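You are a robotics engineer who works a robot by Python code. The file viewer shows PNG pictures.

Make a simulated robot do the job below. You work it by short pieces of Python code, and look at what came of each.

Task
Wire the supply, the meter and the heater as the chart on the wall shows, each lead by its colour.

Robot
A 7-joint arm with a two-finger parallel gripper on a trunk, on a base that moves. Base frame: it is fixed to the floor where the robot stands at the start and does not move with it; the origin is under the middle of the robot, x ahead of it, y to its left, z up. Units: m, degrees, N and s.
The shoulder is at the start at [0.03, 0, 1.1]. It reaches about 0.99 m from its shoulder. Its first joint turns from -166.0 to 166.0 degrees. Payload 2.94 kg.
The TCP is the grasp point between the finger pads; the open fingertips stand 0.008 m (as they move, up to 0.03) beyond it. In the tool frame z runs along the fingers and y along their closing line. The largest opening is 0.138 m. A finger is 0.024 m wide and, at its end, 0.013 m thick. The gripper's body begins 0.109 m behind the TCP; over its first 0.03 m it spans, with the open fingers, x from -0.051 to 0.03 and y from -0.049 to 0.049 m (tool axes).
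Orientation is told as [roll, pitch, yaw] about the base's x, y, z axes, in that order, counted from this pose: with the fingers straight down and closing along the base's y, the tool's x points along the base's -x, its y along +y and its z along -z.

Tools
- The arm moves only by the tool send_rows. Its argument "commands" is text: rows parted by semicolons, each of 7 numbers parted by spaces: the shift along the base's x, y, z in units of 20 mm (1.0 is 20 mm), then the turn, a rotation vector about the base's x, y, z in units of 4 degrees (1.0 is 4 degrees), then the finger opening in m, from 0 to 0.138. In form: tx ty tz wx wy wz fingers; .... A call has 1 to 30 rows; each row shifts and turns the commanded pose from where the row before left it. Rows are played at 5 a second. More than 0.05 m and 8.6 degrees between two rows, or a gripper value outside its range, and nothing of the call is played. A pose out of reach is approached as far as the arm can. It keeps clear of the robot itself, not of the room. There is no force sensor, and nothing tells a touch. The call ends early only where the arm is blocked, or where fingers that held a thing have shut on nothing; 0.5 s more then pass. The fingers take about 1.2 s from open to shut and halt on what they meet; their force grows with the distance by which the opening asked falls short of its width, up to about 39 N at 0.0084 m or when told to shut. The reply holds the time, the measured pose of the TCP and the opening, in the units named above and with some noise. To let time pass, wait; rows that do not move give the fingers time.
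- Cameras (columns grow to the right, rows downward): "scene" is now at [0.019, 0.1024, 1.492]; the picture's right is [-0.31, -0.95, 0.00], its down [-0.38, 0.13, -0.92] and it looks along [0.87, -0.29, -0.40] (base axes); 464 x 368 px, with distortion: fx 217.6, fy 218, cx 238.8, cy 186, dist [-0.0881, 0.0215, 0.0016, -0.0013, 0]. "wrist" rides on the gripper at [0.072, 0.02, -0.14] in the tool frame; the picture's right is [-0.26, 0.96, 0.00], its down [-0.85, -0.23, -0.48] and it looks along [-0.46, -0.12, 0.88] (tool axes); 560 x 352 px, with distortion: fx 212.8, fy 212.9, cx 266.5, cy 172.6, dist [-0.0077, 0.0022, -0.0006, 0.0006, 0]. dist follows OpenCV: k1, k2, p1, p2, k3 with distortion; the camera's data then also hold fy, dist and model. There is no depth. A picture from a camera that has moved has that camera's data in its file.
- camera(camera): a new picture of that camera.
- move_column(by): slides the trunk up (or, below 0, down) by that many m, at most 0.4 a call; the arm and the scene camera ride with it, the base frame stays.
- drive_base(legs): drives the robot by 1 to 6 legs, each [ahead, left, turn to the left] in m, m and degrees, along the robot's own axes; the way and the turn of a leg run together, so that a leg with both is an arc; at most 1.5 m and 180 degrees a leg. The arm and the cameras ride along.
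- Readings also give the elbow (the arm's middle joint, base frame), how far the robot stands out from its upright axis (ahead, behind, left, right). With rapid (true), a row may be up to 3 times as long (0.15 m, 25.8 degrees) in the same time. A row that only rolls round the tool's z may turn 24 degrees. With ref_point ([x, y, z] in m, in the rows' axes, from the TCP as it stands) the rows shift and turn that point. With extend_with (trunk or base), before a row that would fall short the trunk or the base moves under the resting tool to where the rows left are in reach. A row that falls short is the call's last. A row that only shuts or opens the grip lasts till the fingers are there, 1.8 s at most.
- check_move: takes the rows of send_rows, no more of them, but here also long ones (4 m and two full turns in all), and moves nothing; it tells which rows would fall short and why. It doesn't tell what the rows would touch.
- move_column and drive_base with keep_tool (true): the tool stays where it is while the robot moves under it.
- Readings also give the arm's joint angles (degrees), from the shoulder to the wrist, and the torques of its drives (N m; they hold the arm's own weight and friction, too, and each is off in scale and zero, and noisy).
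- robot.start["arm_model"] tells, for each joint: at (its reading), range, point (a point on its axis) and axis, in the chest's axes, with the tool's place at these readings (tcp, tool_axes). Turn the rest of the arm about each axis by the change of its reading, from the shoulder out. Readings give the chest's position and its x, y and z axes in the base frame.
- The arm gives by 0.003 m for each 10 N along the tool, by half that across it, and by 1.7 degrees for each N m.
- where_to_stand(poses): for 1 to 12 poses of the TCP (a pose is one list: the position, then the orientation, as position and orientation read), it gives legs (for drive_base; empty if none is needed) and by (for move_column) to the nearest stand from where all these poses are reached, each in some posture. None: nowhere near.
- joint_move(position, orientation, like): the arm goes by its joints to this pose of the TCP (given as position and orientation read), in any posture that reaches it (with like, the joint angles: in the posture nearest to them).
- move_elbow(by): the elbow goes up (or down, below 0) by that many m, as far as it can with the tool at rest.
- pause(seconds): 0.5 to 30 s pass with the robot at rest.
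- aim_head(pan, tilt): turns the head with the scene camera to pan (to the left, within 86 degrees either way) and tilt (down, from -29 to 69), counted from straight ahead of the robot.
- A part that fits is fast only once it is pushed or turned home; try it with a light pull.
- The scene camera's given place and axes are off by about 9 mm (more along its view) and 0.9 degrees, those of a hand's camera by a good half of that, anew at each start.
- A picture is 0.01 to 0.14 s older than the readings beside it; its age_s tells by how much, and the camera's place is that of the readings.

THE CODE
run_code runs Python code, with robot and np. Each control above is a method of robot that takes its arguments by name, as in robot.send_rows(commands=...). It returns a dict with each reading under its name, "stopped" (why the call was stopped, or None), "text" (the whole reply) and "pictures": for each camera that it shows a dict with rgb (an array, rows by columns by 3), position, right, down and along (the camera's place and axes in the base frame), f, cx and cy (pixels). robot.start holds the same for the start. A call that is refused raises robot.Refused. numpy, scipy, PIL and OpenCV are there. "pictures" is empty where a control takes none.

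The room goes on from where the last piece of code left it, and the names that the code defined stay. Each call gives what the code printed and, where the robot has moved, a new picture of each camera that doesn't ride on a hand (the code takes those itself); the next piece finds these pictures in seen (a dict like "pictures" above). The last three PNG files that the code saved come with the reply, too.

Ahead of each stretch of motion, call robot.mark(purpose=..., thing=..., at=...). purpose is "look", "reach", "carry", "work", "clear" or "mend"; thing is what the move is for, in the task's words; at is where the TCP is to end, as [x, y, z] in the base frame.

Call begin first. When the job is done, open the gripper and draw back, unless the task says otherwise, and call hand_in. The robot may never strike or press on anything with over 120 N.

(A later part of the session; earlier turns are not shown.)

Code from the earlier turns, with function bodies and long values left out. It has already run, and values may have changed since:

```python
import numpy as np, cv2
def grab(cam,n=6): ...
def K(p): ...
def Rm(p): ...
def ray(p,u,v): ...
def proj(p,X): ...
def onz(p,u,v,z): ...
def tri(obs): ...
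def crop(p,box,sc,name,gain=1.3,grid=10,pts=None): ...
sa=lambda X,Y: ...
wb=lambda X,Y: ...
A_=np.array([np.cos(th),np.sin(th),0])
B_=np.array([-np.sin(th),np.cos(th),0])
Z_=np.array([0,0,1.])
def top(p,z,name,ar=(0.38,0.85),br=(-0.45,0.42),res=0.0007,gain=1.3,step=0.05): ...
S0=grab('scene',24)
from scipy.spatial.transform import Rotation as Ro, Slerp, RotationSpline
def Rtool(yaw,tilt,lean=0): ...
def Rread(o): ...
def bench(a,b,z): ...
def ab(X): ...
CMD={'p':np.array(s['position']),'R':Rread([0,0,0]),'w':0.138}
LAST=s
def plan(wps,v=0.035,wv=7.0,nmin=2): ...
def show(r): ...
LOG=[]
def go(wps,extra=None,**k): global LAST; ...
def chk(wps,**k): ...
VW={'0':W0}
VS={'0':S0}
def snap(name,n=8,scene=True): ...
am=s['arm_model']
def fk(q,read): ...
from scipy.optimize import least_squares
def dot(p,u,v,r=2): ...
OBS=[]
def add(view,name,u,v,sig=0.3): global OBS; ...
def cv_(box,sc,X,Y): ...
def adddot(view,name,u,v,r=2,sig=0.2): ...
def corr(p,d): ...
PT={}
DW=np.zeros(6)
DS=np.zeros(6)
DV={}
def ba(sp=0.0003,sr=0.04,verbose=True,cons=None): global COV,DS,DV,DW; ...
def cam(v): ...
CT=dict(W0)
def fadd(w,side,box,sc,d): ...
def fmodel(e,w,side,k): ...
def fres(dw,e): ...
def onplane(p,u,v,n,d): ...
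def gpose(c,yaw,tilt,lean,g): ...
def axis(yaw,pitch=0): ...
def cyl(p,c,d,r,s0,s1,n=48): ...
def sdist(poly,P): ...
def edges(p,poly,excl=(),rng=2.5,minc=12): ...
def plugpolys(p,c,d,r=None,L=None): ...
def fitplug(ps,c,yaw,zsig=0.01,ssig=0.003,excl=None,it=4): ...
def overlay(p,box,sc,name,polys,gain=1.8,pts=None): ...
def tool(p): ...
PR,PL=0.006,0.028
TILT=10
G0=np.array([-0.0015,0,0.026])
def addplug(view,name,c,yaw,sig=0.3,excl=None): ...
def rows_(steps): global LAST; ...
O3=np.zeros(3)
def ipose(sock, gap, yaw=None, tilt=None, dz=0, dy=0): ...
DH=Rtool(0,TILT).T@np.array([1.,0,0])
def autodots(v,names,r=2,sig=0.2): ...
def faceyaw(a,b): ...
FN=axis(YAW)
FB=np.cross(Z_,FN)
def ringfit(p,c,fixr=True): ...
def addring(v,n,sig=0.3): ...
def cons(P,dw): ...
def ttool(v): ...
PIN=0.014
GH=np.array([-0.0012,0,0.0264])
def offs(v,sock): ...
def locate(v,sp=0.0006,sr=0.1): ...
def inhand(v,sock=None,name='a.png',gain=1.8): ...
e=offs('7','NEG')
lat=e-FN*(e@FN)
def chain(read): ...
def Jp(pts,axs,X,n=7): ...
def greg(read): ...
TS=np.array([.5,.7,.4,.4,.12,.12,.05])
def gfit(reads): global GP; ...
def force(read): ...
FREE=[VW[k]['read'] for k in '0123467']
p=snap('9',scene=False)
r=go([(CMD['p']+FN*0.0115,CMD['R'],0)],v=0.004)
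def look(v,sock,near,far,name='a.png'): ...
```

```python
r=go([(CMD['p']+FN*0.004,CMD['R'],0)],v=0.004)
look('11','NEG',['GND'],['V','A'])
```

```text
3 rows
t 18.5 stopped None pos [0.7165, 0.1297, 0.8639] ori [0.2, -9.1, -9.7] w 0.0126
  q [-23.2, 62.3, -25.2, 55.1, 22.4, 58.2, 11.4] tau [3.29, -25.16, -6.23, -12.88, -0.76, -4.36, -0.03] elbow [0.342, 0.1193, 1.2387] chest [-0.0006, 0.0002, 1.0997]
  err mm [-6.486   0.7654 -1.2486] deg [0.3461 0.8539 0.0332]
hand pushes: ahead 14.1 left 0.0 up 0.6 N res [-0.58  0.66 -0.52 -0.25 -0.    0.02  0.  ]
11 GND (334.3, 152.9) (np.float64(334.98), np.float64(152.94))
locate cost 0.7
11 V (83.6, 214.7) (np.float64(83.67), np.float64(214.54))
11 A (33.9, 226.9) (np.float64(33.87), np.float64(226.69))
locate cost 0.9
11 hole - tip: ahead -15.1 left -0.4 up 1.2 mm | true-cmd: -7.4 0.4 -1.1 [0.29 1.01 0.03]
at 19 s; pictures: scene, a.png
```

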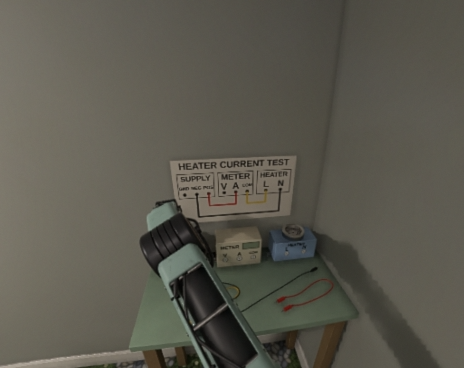

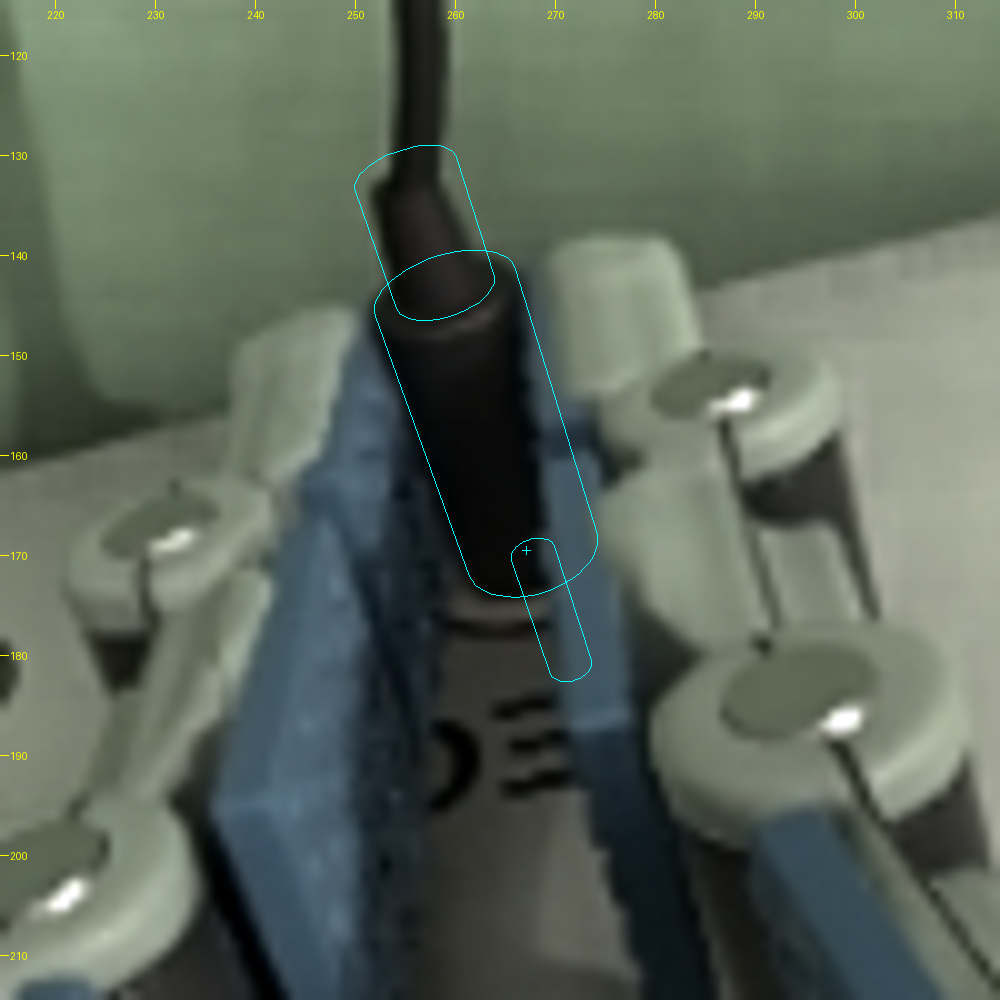

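```python
r=go([(CMD['p']+FN*0.003,CMD['R'],0)],v=0.004)
look('12','NEG',['GND'],['V','A'])
```

```text
2 rows
t 19.2 stopped None pos [0.7167, 0.1297, 0.864] ori [0.0, -8.8, -9.7] w 0.0126
  q [-22.9, 62.8, -25.2, 54.0, 22.3, 59.1, 11.6] tau [5.41, -26.18, -6.77, -14.79, -1.0, -6.23, -0.06] elbow [0.3449, 0.1165, 1.2382] chest [-0.0012, 0.0007, 1.1004]
  err mm [-9.2431  1.2709 -1.1486] deg [0.2022 1.1828 0.    ]
hand pushes: ahead 20.8 left 0.5 up -0.6 N res [ 0.23  0.44  0.07 -0.37 -0.01  0.03 -0.02]
12 GND (332.9, 153.1) (np.float64(335.07), np.float64(152.92))
locate cost 6.7
12 V (83.5, 214.3) (np.float64(84.03), np.float64(214.38))
12 A (34.0, 226.3) (np.float64(34.39), np.float64(226.45))
locate cost 7.6
12 hole - tip: ahead -15.2 left -0.4 up 1.5 mm | true-cmd: -10.2 0.5 -1.2 [ 0.19  1.32 -0.05]
at 19 s; pictures: scene, a.png
```

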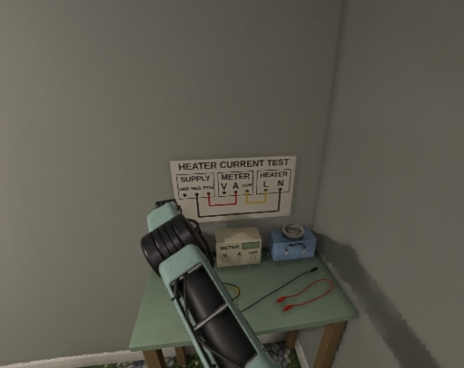

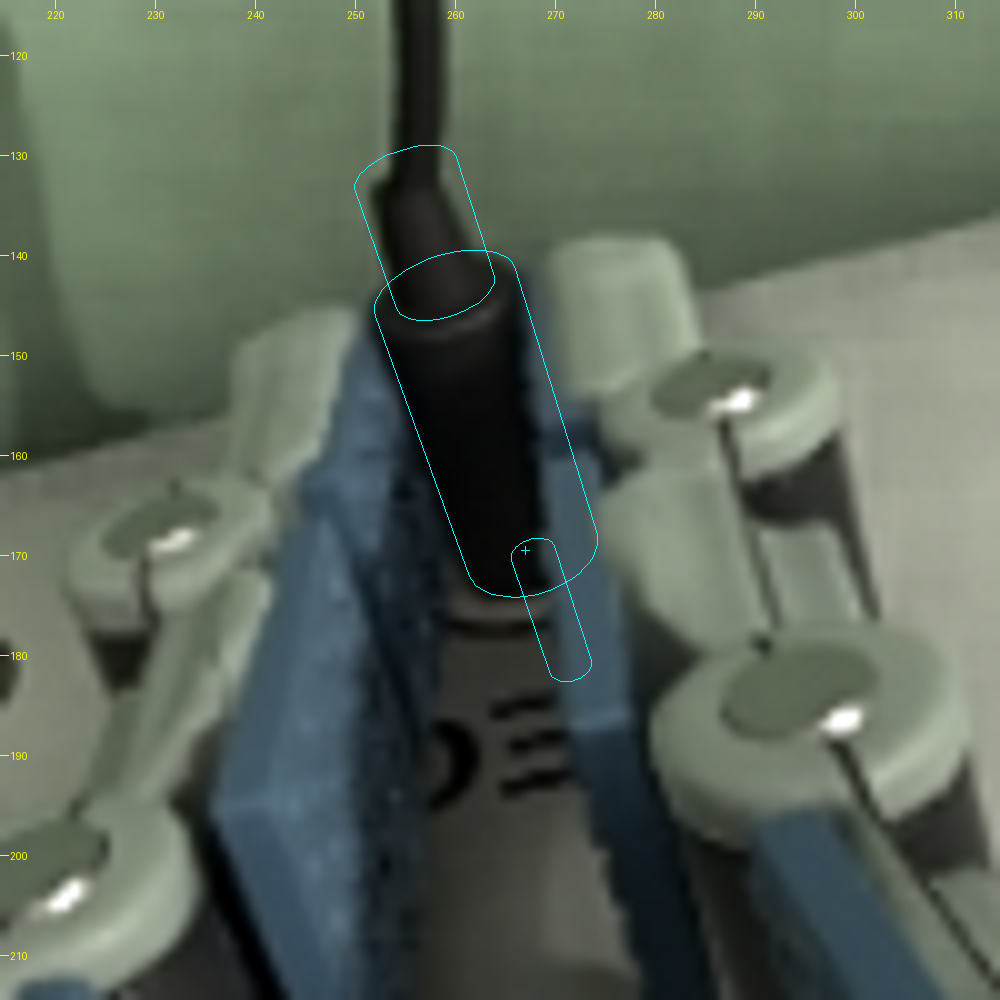

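```python
robot.mark(purpose='work',thing='light pull on the black plug in NEG',at=list(map(float,CMD['p']-FN*0.0122)))
r=go([(CMD['p']-FN*0.0122,CMD['R'],0)],v=0.006)
look('13','NEG',['GND'],['V','A'])
```

```text
5 rows
t 20.4 stopped None pos [0.716, 0.1297, 0.8634] ori [0.1, -10.0, -9.7] w 0.0126
  q [-24.0, 61.0, -25.3, 58.0, 22.2, 55.6, 11.2] tau [-0.49, -22.76, -2.66, -7.43, -0.19, 0.06, -0.06] elbow [0.3359, 0.1212, 1.2464] chest [0.0002, -0.0005, 1.1004]
  err mm [ 2.0824 -0.7847 -1.7486] deg [ 0.0971 -0.0166  0.0174]
hand pushes: ahead -1.7 left -0.4 up 1.4 N res [-0.83 -0.13 -0.27  0.29 -0.08 -0.03 -0.03]
13 GND (333.5, 153.2) (np.float64(335.07), np.float64(153.04))
locate cost 3.2
13 V (82.5, 215.2) (np.float64(83.77), np.float64(214.65))
13 A (32.6, 227.4) (np.float64(33.9), np.float64(226.89))
locate cost 6.5
13 hole - tip: ahead -15.2 left -0.3 up 1.1 mm | true-cmd: 1.3 0.4 -1.7 [ 0.06 -0.13 -0.02]
at 20 s; pictures: scene, a.png
```

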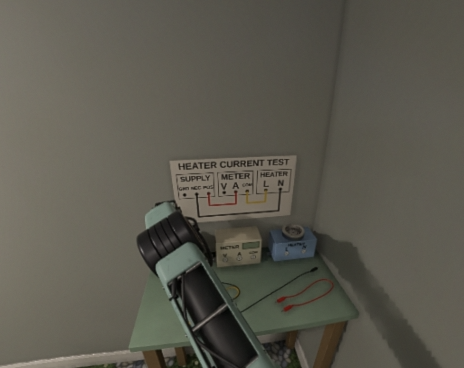

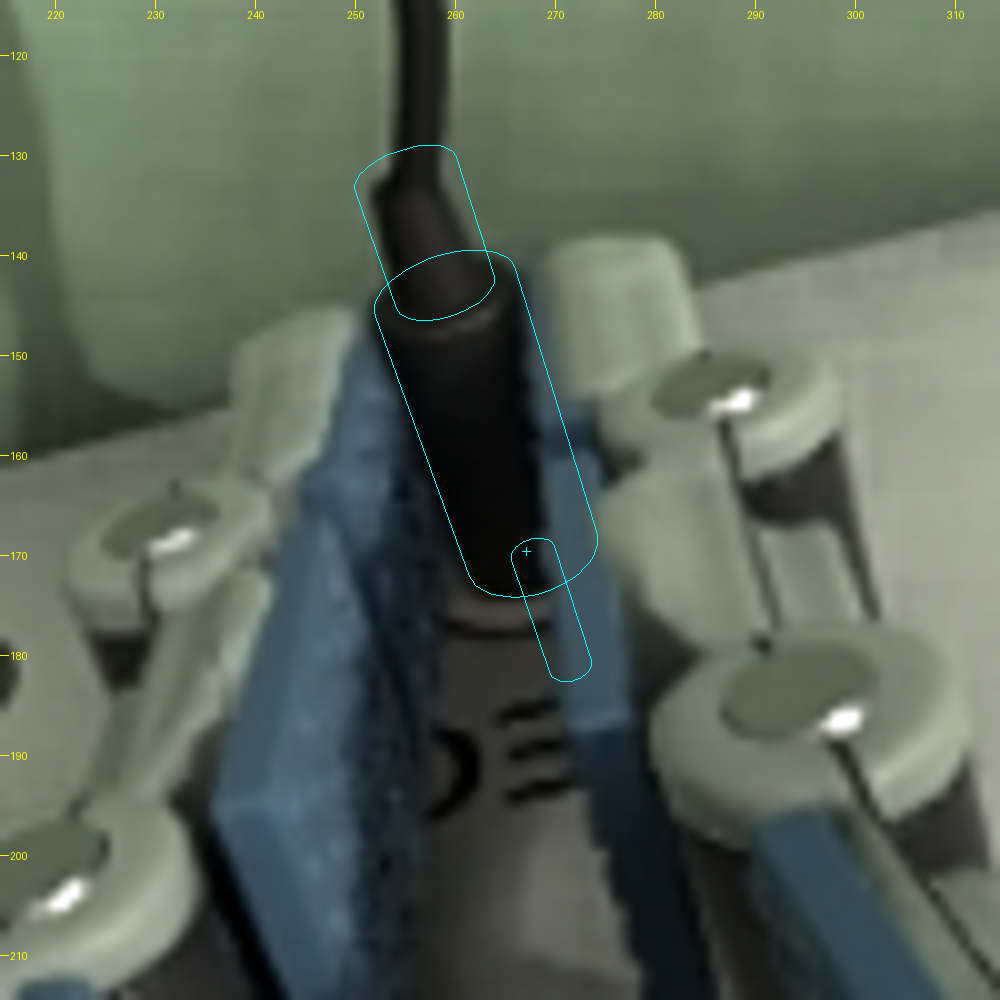

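```python
WO=0.026
def release(thing):
    up=CMD['p']+Z_*0.04-FN*0.012
    robot.mark(purpose='clear',thing=thing,at=list(map(float,up)))
    rows_([(O3,WO)])
    return (up,CMD['R'],WO)
def pregrasp(c,yaw,h=0.04):
    pg,Rg=gpose(c,yaw,TILT,0,G0);return pg,Rg,pg-h*Rg[:,2]
G0=np.array([-0.0015,0,0.0255])
up=release('black plug in NEG')
p=snap('14',scene=False);inhand('14','NEG','c.png')
pg,Rg,pre=pregrasp(PT['k2'],-78.7)
robot.mark(purpose='reach',thing='black lead, second plug',at=list(map(float,pg)))
r=go([up,(bench(0.62,0.10,0.95),Rtool(-22,10),WO),(bench(0.605,-0.19,0.93),Rtool(-65,10),WO),(pre,Rg,WO)],v=0.042)
p=snap('15')
autodots('15',['L'],3);locate('15')
x=fitplug([cam('15')],PT['k2'],-78.7,zsig=0.0003,ssig=0.0003)
overlay(cam('15'),(0,0,560,352),2,'a.png',plugpolys(cam('15'),x[:3],axis(x[3]))[:1],gain=1.6)
crop(VS['15'],(140,215,340,335),6,'b.png')
```

```text
t 20.9 stopped None pos [0.7159, 0.1316, 0.865] ori [0.1, -10.1, -9.7] w 0.0256
  q [-24.1, 60.7, -25.3, 58.3, 22.2, 55.5, 11.2] tau [0.62, -22.07, -2.72, -7.96, -0.14, -0.23, 0.0] elbow [0.3354, 0.1207, 1.2482] chest [-0.0002, -0.0005, 1.1004]
  err mm [ 1.9824  1.1153 -0.1486] deg [ 0.0802 -0.1152  0.0175]
18 rows
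t 25.1 stopped None pos [0.5617, -0.3978, 0.8679] ori [0.2, -10.1, -78.6] w 0.0256
  q [12.6, 60.9, -42.0, 66.7, 35.0, 57.0, 26.0] tau [0.95, -21.42, -5.46, -6.51, -0.32, -0.28, -0.06] elbow [0.3411, -0.0934, 1.253] chest [-0.0002, -0.0005, 1.1007]
  err mm [ 2.1531 -0.2458 -1.2287] deg [-0.0593 -0.2128  0.1349]
15 L (397.2, 42.6) (np.float64(398.51), np.float64(42.97))
locate cost 1.4
plug [ 0.562  -0.4102  0.8049] bench [ 0.6203 -0.3151  0.8049] yaw -78.8 r 0.0061 L 0.0279 n [80] rms px 0.09
at 25 s; pictures: scene, c.png, a.png, b.png
```

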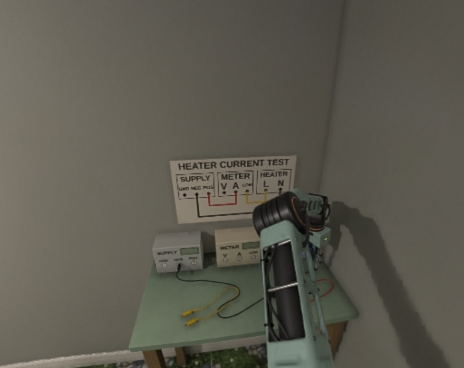

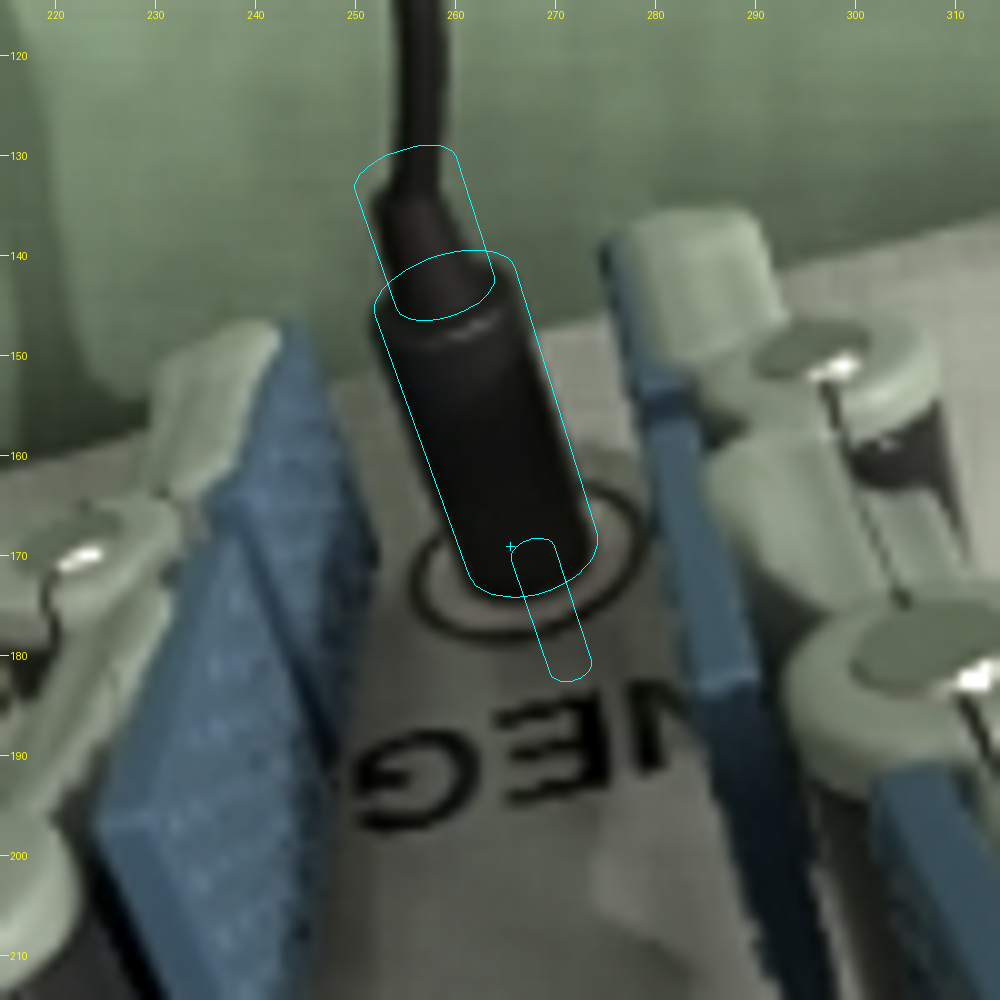

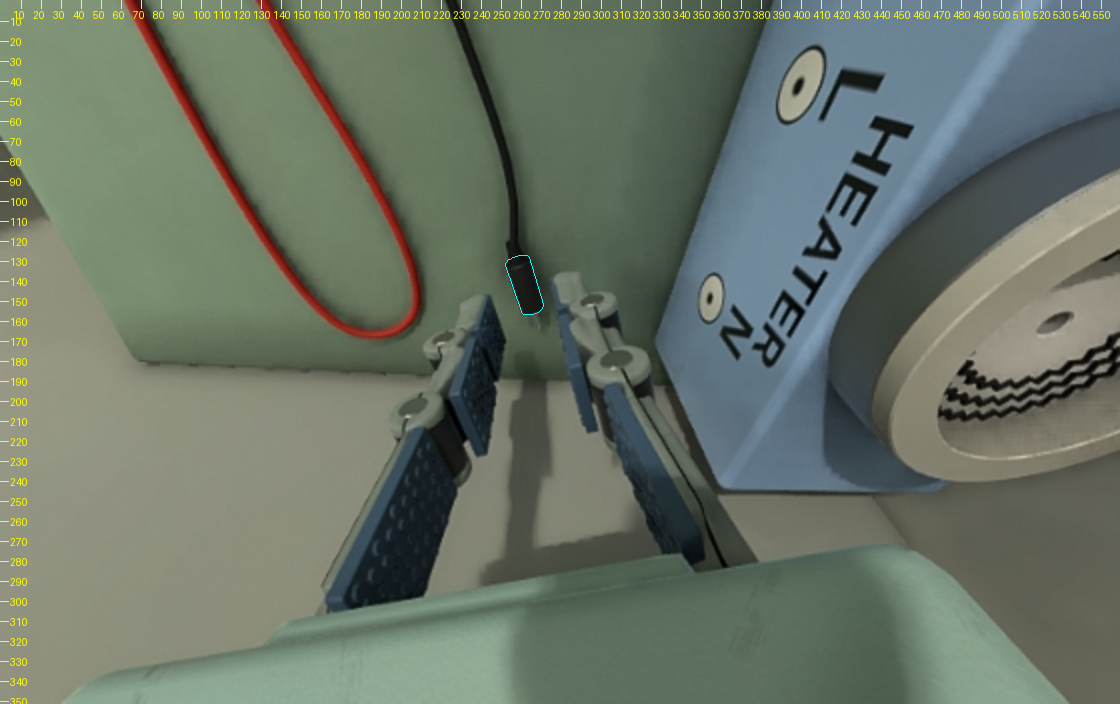

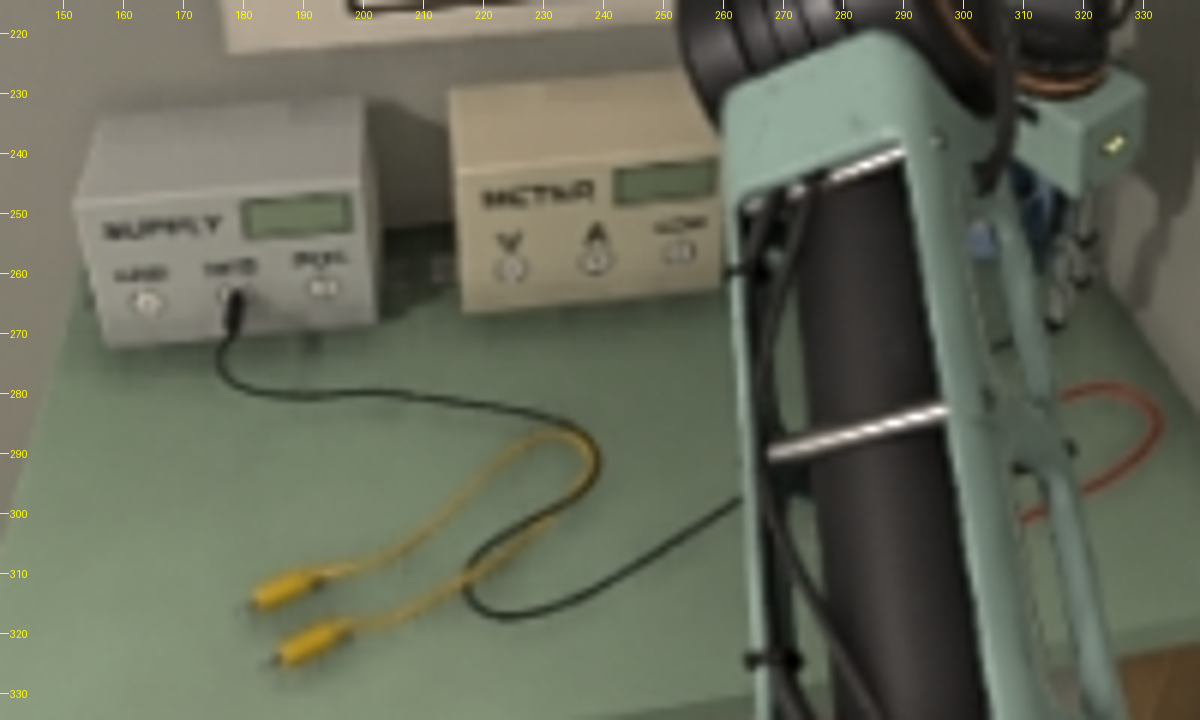

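```python
cs=corr(S0,DS);t0=np.array([0.176,-0.289,0])
for uv in [(413,220),(461,237),(426,175),(420,205),(397,225),(391,253),(437,150)]:
    o_,d=ray(cs,*uv);n=np.cross(d,Z_);n/=np.linalg.norm(n);k=((t0-o_)[:2]@d[:2])/(d[:2]@d[:2]);print(uv,'off axis %.3f'%((t0-o_)@n),'behind tcp %.3f'%((o_+k*d)[2]-1.118))
print('corner',ab(onplane(cam('1'),265,270,A_,0.802)),ab(onplane(cam('15'),446,260,A_,0.802)),ab(onplane(cs,320,180,A_,0.802)))
def pick(v,x,bias=np.array([0,0,0.0003])):
    pg,Rg,pre=pregrasp(x[:3],x[3])
    return go([(pg+bias,Rg,WO)],v=0.015,extra=['0 0 0 0 0 0 %.3f'%WO,'0 0 0 0 0 0 0'])
t,R=ttool('15');print('true-cmd',(t-CMD['p'])*1e3)
r=pick('15',x,np.array([0,0,0.0]));force(r)
p=snap('16',scene=False);autodots('16',['L'],4);locate('16');autodots('16',['N'],3);locate('16')
t,R=ttool('16');print('plug in tool',R.T@(x[:3]-t));inhand('16',gain=2.2)
```

```text
(413, 220) off axis 0.034 behind tcp 0.176
(461, 237) off axis -0.031 behind tcp 0.176
(426, 175) off axis 0.039 behind tcp 0.257
(420, 205) off axis 0.032 behind tcp 0.206
(397, 225) off axis 0.054 behind tcp 0.158
(391, 253) off axis 0.047 behind tcp 0.097
(437, 150) off axis 0.036 behind tcp 0.298
corner [ 0.802  -0.3852  0.9303] [ 0.802  -0.3829  0.8934] [ 0.802  -0.3816  1.1318]
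true-cmd [ 1.6067 -0.0451 -0.9803]
5 rows
t 27.3 stopped None pos [0.5598, -0.4059, 0.8296] ori [0.1, -10.1, -78.6] w 0.013
  q [14.2, 64.3, -40.2, 66.0, 35.9, 54.0, 25.5] tau [0.46, -20.27, -4.46, -5.81, -0.15, -0.17, -0.08] elbow [0.3502, -0.1059, 1.2365] chest [-0.0003, -0.0004, 1.1007]
  err mm [-1.0351 -1.4943 -0.1297] deg [-0.0788 -0.1161  0.2517]
hand pushes: ahead -0.3 left -0.2 up -1.4 N res [-0.22 -0.08 -0.3   0.3   0.03 -0.01 -0.05]
16 L (450.5, 36.2) (np.float64(448.95), np.float64(35.75))
locate cost 1.2
16 N (378.1, 168.7) (np.float64(378.07), np.float64(168.66))
locate cost 1.3
plug in tool [-0.0008  0.0004  0.025 ]
at 27 s; pictures: scene, a.png
```

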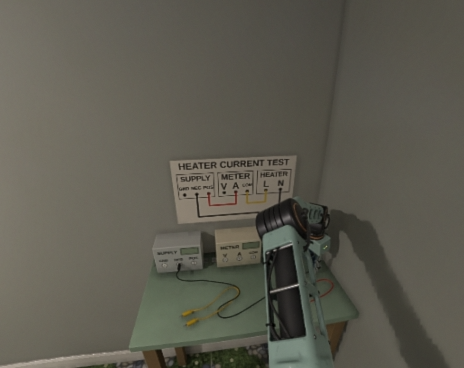

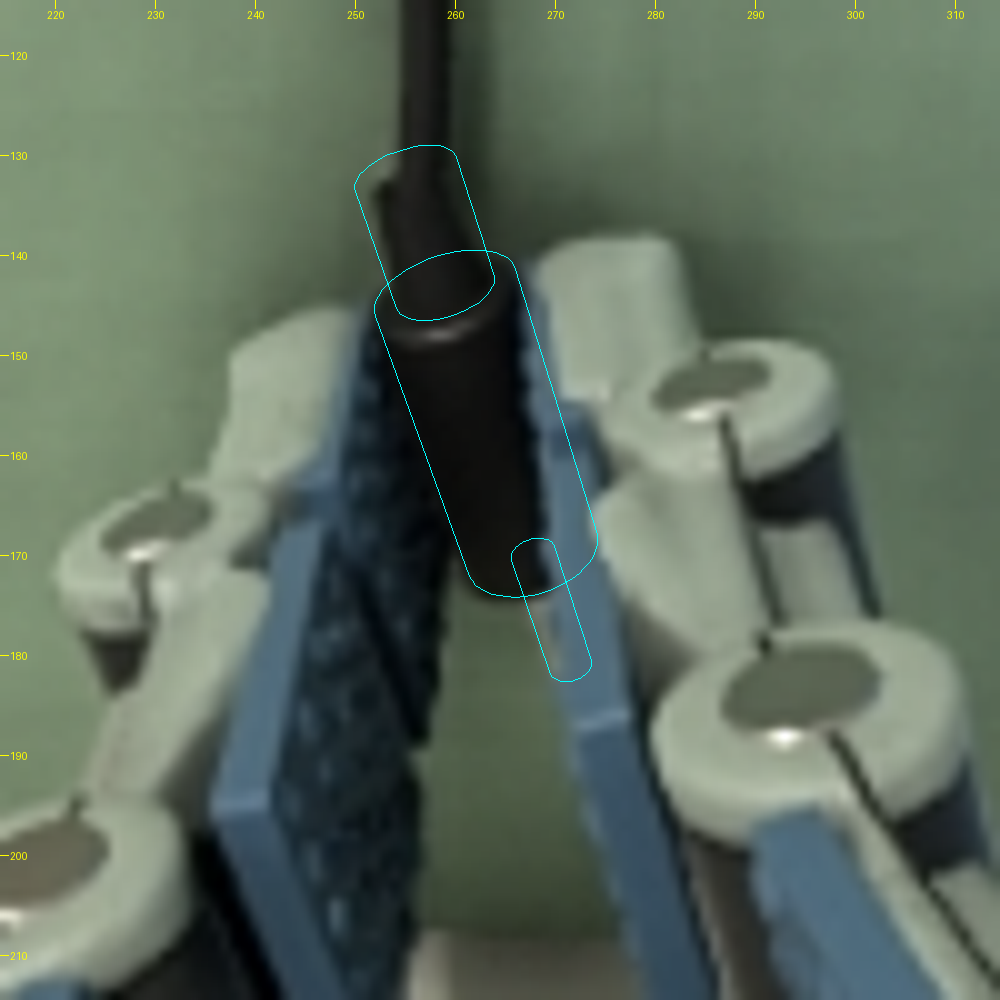

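```python
GH=np.array([-0.0009,0,0.0252])
pe,Re=ipose(PT['N'],0.008)
robot.mark(purpose='carry',thing='black lead to the heater N socket',at=list(map(float,pe)))
r=go([(CMD['p']+Z_*0.03+B_*0.008,Rtool(-68,10),0),(bench(0.632,-0.294,0.875),Rtool(-22,10),0),(pe,Re,0)],v=0.02)
look('17','N',['L'],[])
addring('17','N');locate('17');offs('17','N')
crop(VW['17'],(0,0,560,352),2,'b.png',grid=20,gain=1.4)
```

```text
12 rows
t 30.1 stopped None pos [0.6022, -0.3972, 0.8646] ori [-0.2, -9.9, -9.5] w 0.0
  q [26.6, 60.4, -21.1, 57.7, 27.0, 57.2, -40.0] tau [0.74, -22.97, -1.69, -7.61, 0.1, -0.21, -0.05] elbow [0.3197, -0.1568, 1.2519] chest [0.0007, 0.0008, 1.1008]
  err mm [0.9147 0.5348 1.0175] deg [-0.1776  0.1315  0.1654]
hand pushes: ahead -0.4 left -0.1 up 0.4 N res [ 0.13 -0.57  0.13  0.4   0.01 -0.04 -0.02]
17 L (357.0, 168.1) (np.float64(358.51), np.float64(168.11))
locate cost 3.2
17 hole - tip: ahead 8.7 left -0.3 up -0.8 mm | true-cmd: -0.7 0.3 0.9 [-0.13  0.07  0.13]
locate cost 3.2
17 hole - tip: ahead 8.7 left -0.3 up -0.8 mm | true-cmd: -0.7 0.3 0.9 [-0.13  0.07  0.13]
at 30 s; pictures: scene, a.png, b.png
```

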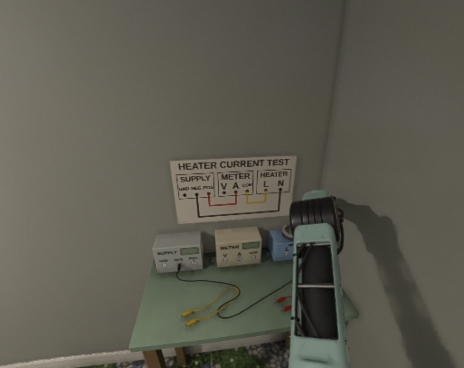

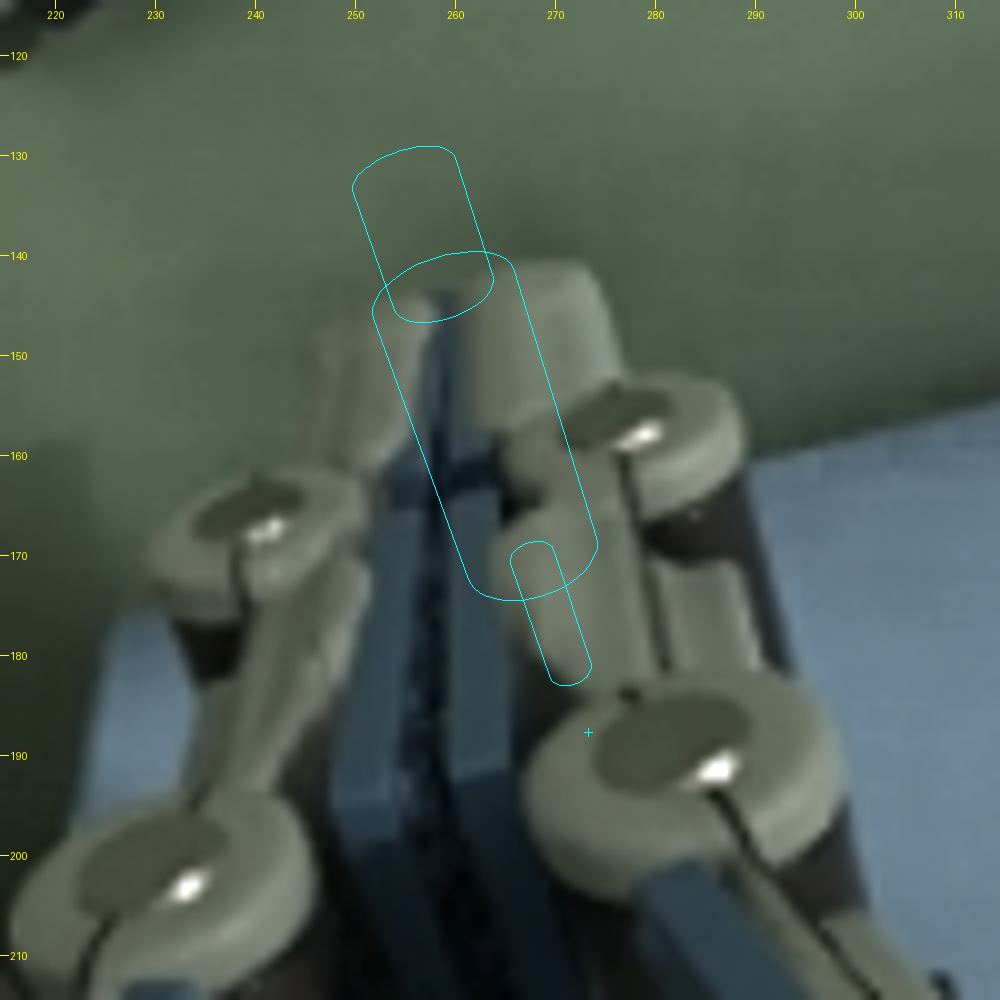

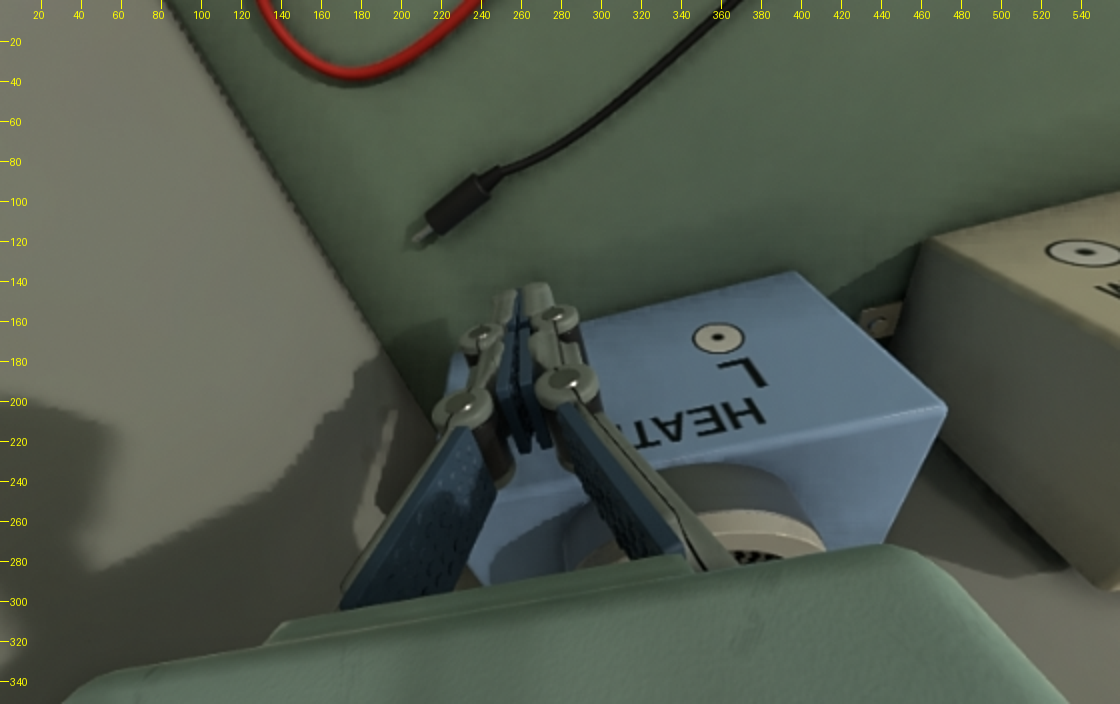

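```python
print('opening the lift began from:',LOG[-2][0]['w'])
x=fitplug([cam('17')],PT['k2'],-78.7,zsig=0.0003,ssig=0.0003,it=6)
overlay(cam('17'),(180,60,280,140),10,'b.png',plugpolys(cam('17'),x[:3],axis(x[3])),gain=2)
def pick(x,via=(),bias=0.0):
    pg,Rg,pre=pregrasp(x[:3],x[3])
    r=go(list(via)+[(pg+bias*Z_,Rg,WO)],v=0.02 if via else 0.015,extra=['0 0 0 0 0 0 %.3f'%WO,'0 0 0 0 0 0 0']);CMD['w']=0.0;force(r);return r
pg,Rg,pre=pregrasp(x[:3],x[3],0.03)
robot.mark(purpose='mend',thing='black lead, second plug',at=list(map(float,pg)))
r=go([(bench(0.632,-0.294,0.872),Rtool(-28,10),WO),(pre,Rg,WO)],v=0.02)
p=snap('18',scene=False);autodots('18',['L'],3);locate('18');autodots('18',['N'],3);locate('18')
x=fitplug([cam('18')],x[:3],x[3],zsig=0.0003,ssig=0.0003)
overlay(cam('18'),(0,0,560,352),2,'a.png',plugpolys(cam('18'),x[:3],axis(x[3]))[:1],gain=1.6)
```

```text
opening the lift began from: 0.026
plug [ 0.5615 -0.4099  0.8049] bench [ 0.6198 -0.3149  0.8049] yaw -78.6 r 0.0062 L 0.0276 n [93] rms px 0.08
12 rows
t 32.8 stopped None pos [0.5594, -0.3992, 0.8584] ori [-0.2, -10.1, -78.5] w 0.0263
  q [13.1, 61.3, -41.1, 66.9, 34.3, 56.1, 26.2] tau [0.19, -21.62, -5.0, -6.44, -0.31, -0.34, -0.01] elbow [0.3454, -0.0969, 1.252] chest [-0.0002, -0.0007, 1.0999]
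  err mm [ 0.0858 -0.1703 -0.8497] deg [-0.1371  0.1731  0.0457]
18 L (411.2, 41.5) (np.float64(410.86), np.float64(42.45))
locate cost 0.5
18 N (360.7, 153.9) (np.float64(360.79), np.float64(154.0))
locate cost 0.8
plug [ 0.5618 -0.4103  0.8048] bench [ 0.6202 -0.3152  0.8048] yaw -78.8 r 0.0061 L 0.0279 n [81] rms px 0.14
at 33 s; pictures: scene, b.png, a.png
```

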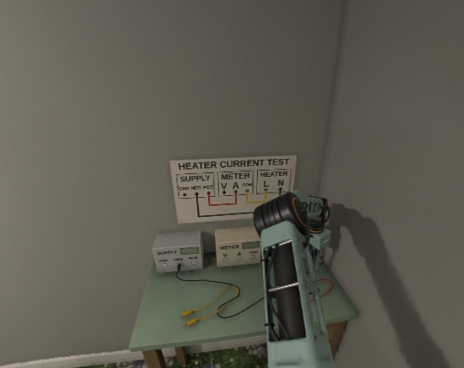

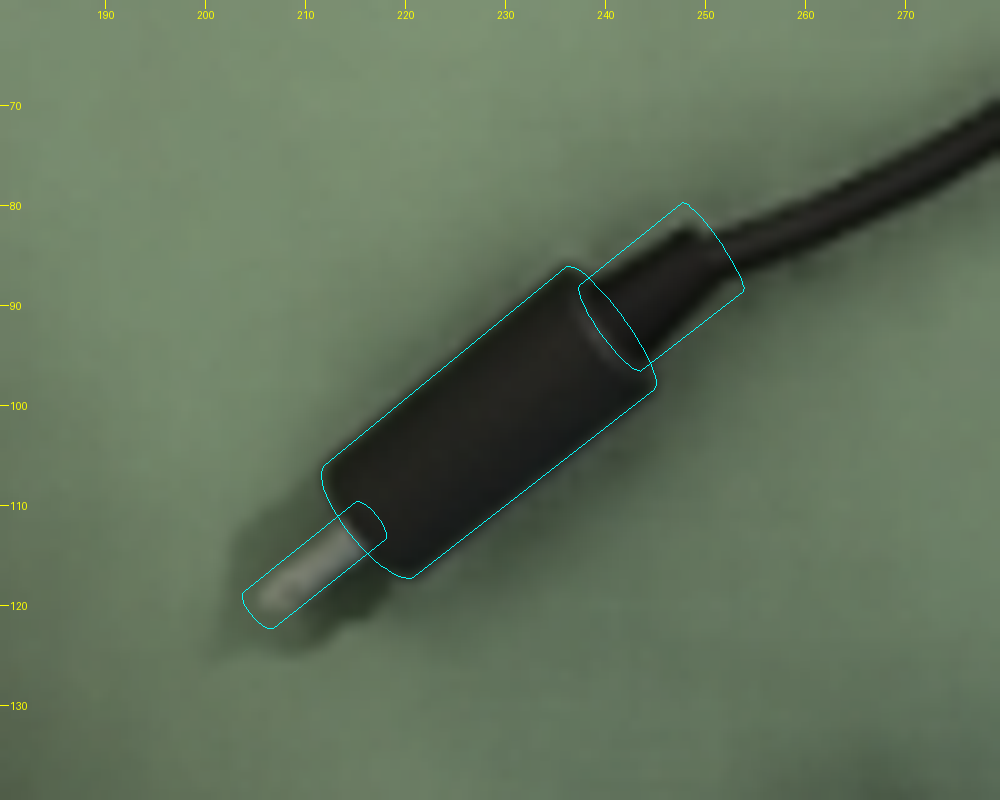

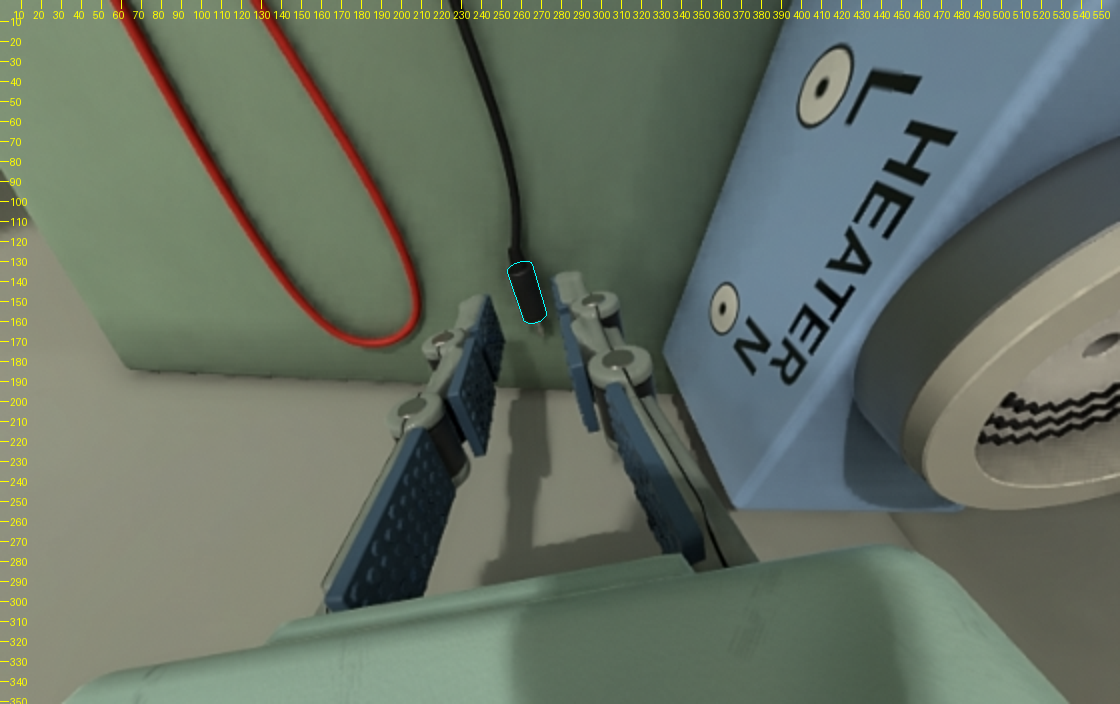

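```python
r=pick(x)
p=snap('19',scene=False);autodots('19',['L'],4);locate('19');autodots('19',['N'],3);locate('19')
def setgrip(v,x):
    global GH
    t,R=ttool(v);g=R.T@(x[:3]-t);print('plug in tool',g);GH=np.array([g[0],0,g[2]])
setgrip('19',x)
assert 0.011<r['width']<0.0145 and CMD['w']==0
pe,Re=ipose(PT['N'],0.008,dz=-0.001)
robot.mark(purpose='carry',thing='black lead to the heater N socket',at=list(map(float,pe)))
r=go([(CMD['p']+Z_*0.03+B_*0.008,Rtool(-68,10),0),(bench(0.632,-0.294,0.875),Rtool(-22,10),0),(pe,Re,0)],v=0.02)
look('20','N',['L'],[])
addring('20','N');locate('20');offs('20','N')
crop(VW['20'],(0,0,560,352),2,'b.png',grid=20,gain=1.4)
```

```text
5 rows
t 34.7 stopped None pos [0.5595, -0.4072, 0.8299] ori [0.1, -9.9, -78.9] w 0.0131
  q [14.7, 64.3, -39.6, 65.4, 35.2, 54.3, 26.2] tau [-0.25, -19.69, -4.34, -6.15, -0.19, -0.28, 0.01] elbow [0.3494, -0.1064, 1.2298] chest [-0.0006, -0.0007, 1.0999]
  err mm [-1.1772 -2.7051  0.2031] deg [ 0.1171 -0.0773 -0.0406]
hand pushes: ahead 0.0 left -0.4 up -1.7 N res [-0.9   0.46 -0.32  0.08 -0.05 -0.03  0.04]
19 L (447.1, 33.4) (np.float64(447.56), np.float64(33.11))
locate cost 0.1
19 N (378.2, 166.8) (np.float64(377.9), np.float64(167.09))
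locate cost 0.8
plug in tool [-0.0005  0.0003  0.0256]
12 rows
t 37.6 stopped None pos [0.603, -0.3988, 0.8635] ori [0.1, -10.2, -9.8] w 0.0131
  q [26.8, 60.3, -20.9, 57.9, 27.2, 56.9, -40.0] tau [-0.1, -23.01, -1.89, -8.02, 0.17, -0.27, -0.01] elbow [0.3176, -0.1542, 1.2506] chest [0.0008, 0.0003, 1.1002]
  err mm [ 1.3594 -1.0044  0.427 ] deg [ 0.0632 -0.2138 -0.0825]
hand pushes: ahead -0.1 left 0.1 up 0.8 N res [-0.53 -0.31 -0.21  0.25 -0.02 -0.02  0.03]
20 L (358.7, 167.2) (np.float64(359.09), np.float64(167.72))
locate cost 0.6
20 hole - tip: ahead 9.0 left 0.2 up 0.1 mm | true-cmd: -1.1 -0.1 0.8 [ 0.02 -0.26 -0.11]
ring off mm [-0.5003 -0.0924 10.4005] n 21 rms mm 0.05
20 N [273.4139 187.8495]
locate cost 2.3
20 hole - tip: ahead 8.7 left 0.0 up 0.4 mm | true-cmd: -0.8 0.0 0.4 [ 0.02 -0.26 -0.1 ]
at 38 s; pictures: scene, a.png, b.png
```

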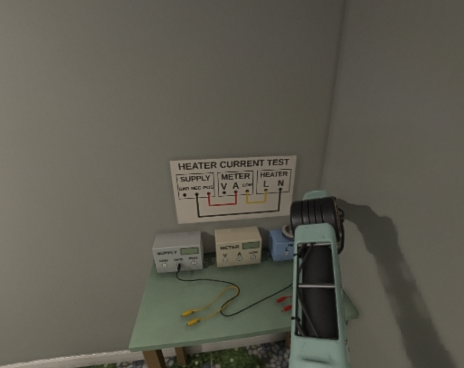

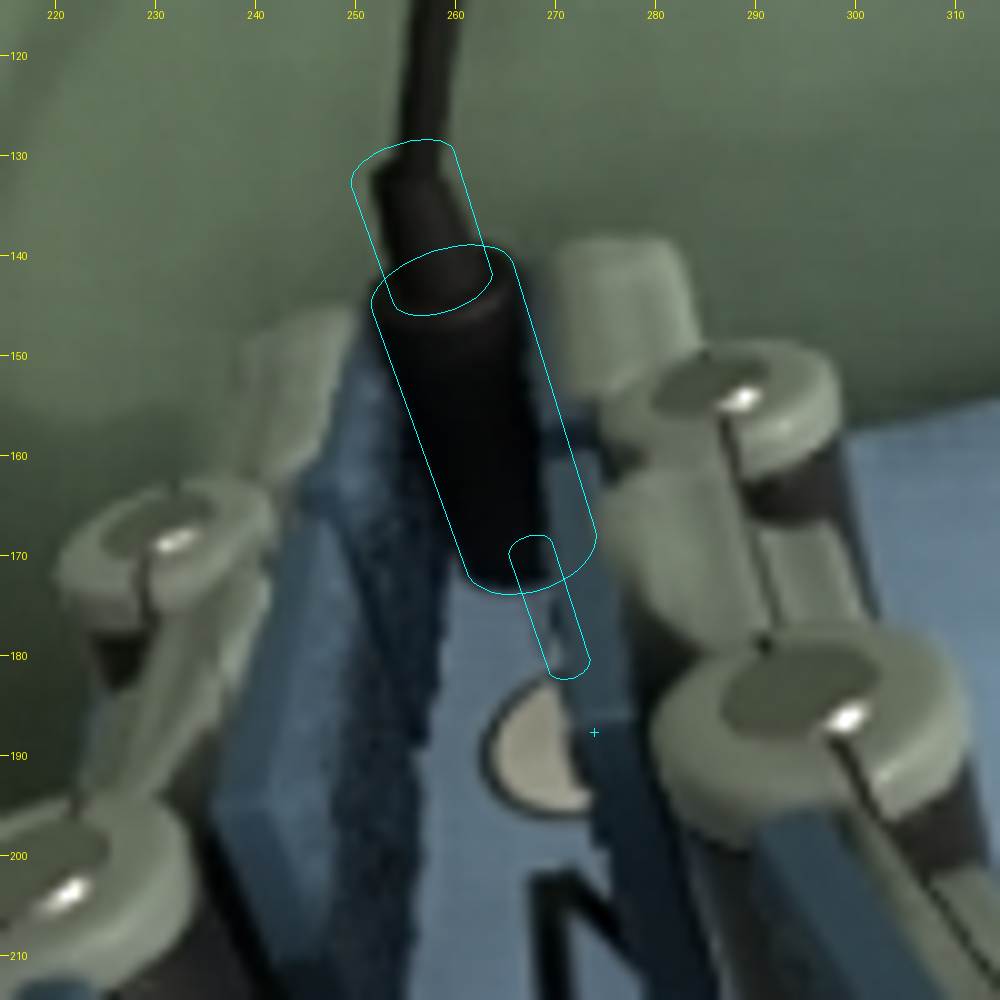

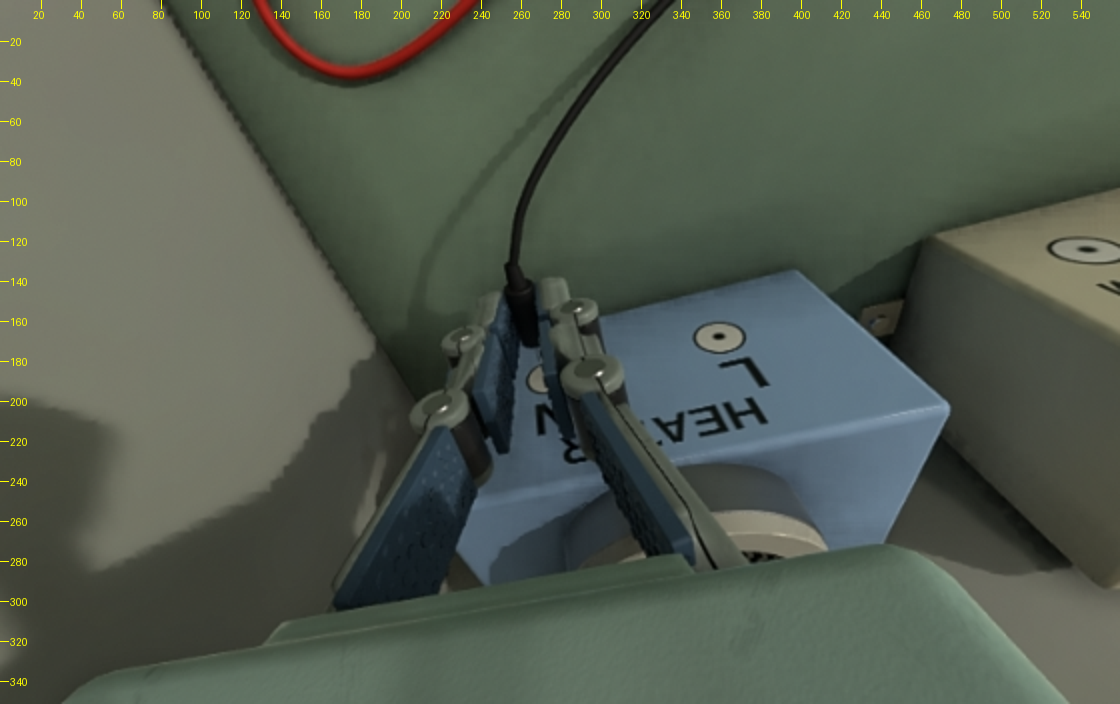

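```python
BIAS=-0.0003*FB+0.0007*Z_
HOME=0.0152
def insert(v,sock,thing,near,far):
    e=offs(v,sock);lat=e-FN*(e@FN)-BIAS
    home=CMD['p']+e-BIAS+FN*HOME
    robot.mark(purpose='work',thing='press the %s home in %s'%(thing,sock),at=list(map(float,home)))
    r=go([(CMD['p']+lat+FN*0.6*(e@FN),CMD['R'],0),(home-FN*0.008,CMD['R'],0)],v=0.006)
    e1=look(v+'a',sock,near,far,'b.png');F=force(r)
    if e1@FN>-0.004 or F@FN>8: print('NOT SLIDING');return home
    r=go([(home+FN*0.009,CMD['R'],0)],v=0.006)
    look(v+'b',sock,near,far);return home
home=insert('20','N','black plug',['L'],[])
```

```text
20 hole - tip: ahead 8.7 left 0.0 up 0.4 mm | true-cmd: -0.8 0.0 0.4 [ 0.02 -0.26 -0.1 ]
5 rows
t 38.8 stopped None pos [0.6169, -0.3997, 0.8628] ori [0.1, -9.9, -9.9] w 0.0131
  q [27.1, 63.4, -21.0, 51.5, 26.8, 60.0, -37.7] tau [-0.32, -23.14, -1.13, -8.74, 0.58, -1.27, -0.08] elbow [0.326, -0.1629, 1.2328] chest [0.0003, 0.0004, 1.0993]
  err mm [-0.4377  0.4656  0.0148] deg [ 0.1141  0.0818 -0.1827]
hand pushes: ahead 4.0 left -0.8 up -1.6 N res [-0.09 -0.49 -0.11  0.42  0.01 -0.04 -0.06]
20a L (357.6, 155.1) (np.float64(358.7), np.float64(154.66))
locate cost 1.8
20a hole - tip: ahead -6.0 left -0.4 up 0.6 mm | true-cmd: -1.9 0.2 0.7 [ 0.12 -0.03 -0.28]
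hand pushes: ahead 4.0 left -0.8 up -1.6 N res [-0.09 -0.49 -0.11  0.42  0.01 -0.04 -0.06]
5 rows
t 40.0 stopped None pos [0.6259, -0.4027, 0.8637] ori [0.4, -9.3, -9.8] w 0.0128
  q [27.7, 66.7, -21.1, 44.8, 26.4, 63.8, -35.8] tau [-2.15, -24.27, 0.22, -13.42, 1.88, -4.48, 0.1] elbow [0.3309, -0.1724, 1.2114] chest [-0.0015, 0.0011, 1.1001]
  err mm [-8.1946  0.3299  0.9148] deg [ 0.5072  0.6231 -0.0329]
hand pushes: ahead 16.4 left -3.3 up -3.8 N res [-0.    0.51 -0.13 -0.34  0.03  0.04  0.07]
20b L (359.0, 146.0) (np.float64(358.7), np.float64(145.63))
locate cost 0.3
20b hole - tip: ahead -16.6 left -0.8 up 2.2 mm | true-cmd: -7.9 0.4 -0.5 [ 0.44  0.66 -0.  ]
at 40 s; pictures: scene, b.png, a.png
```

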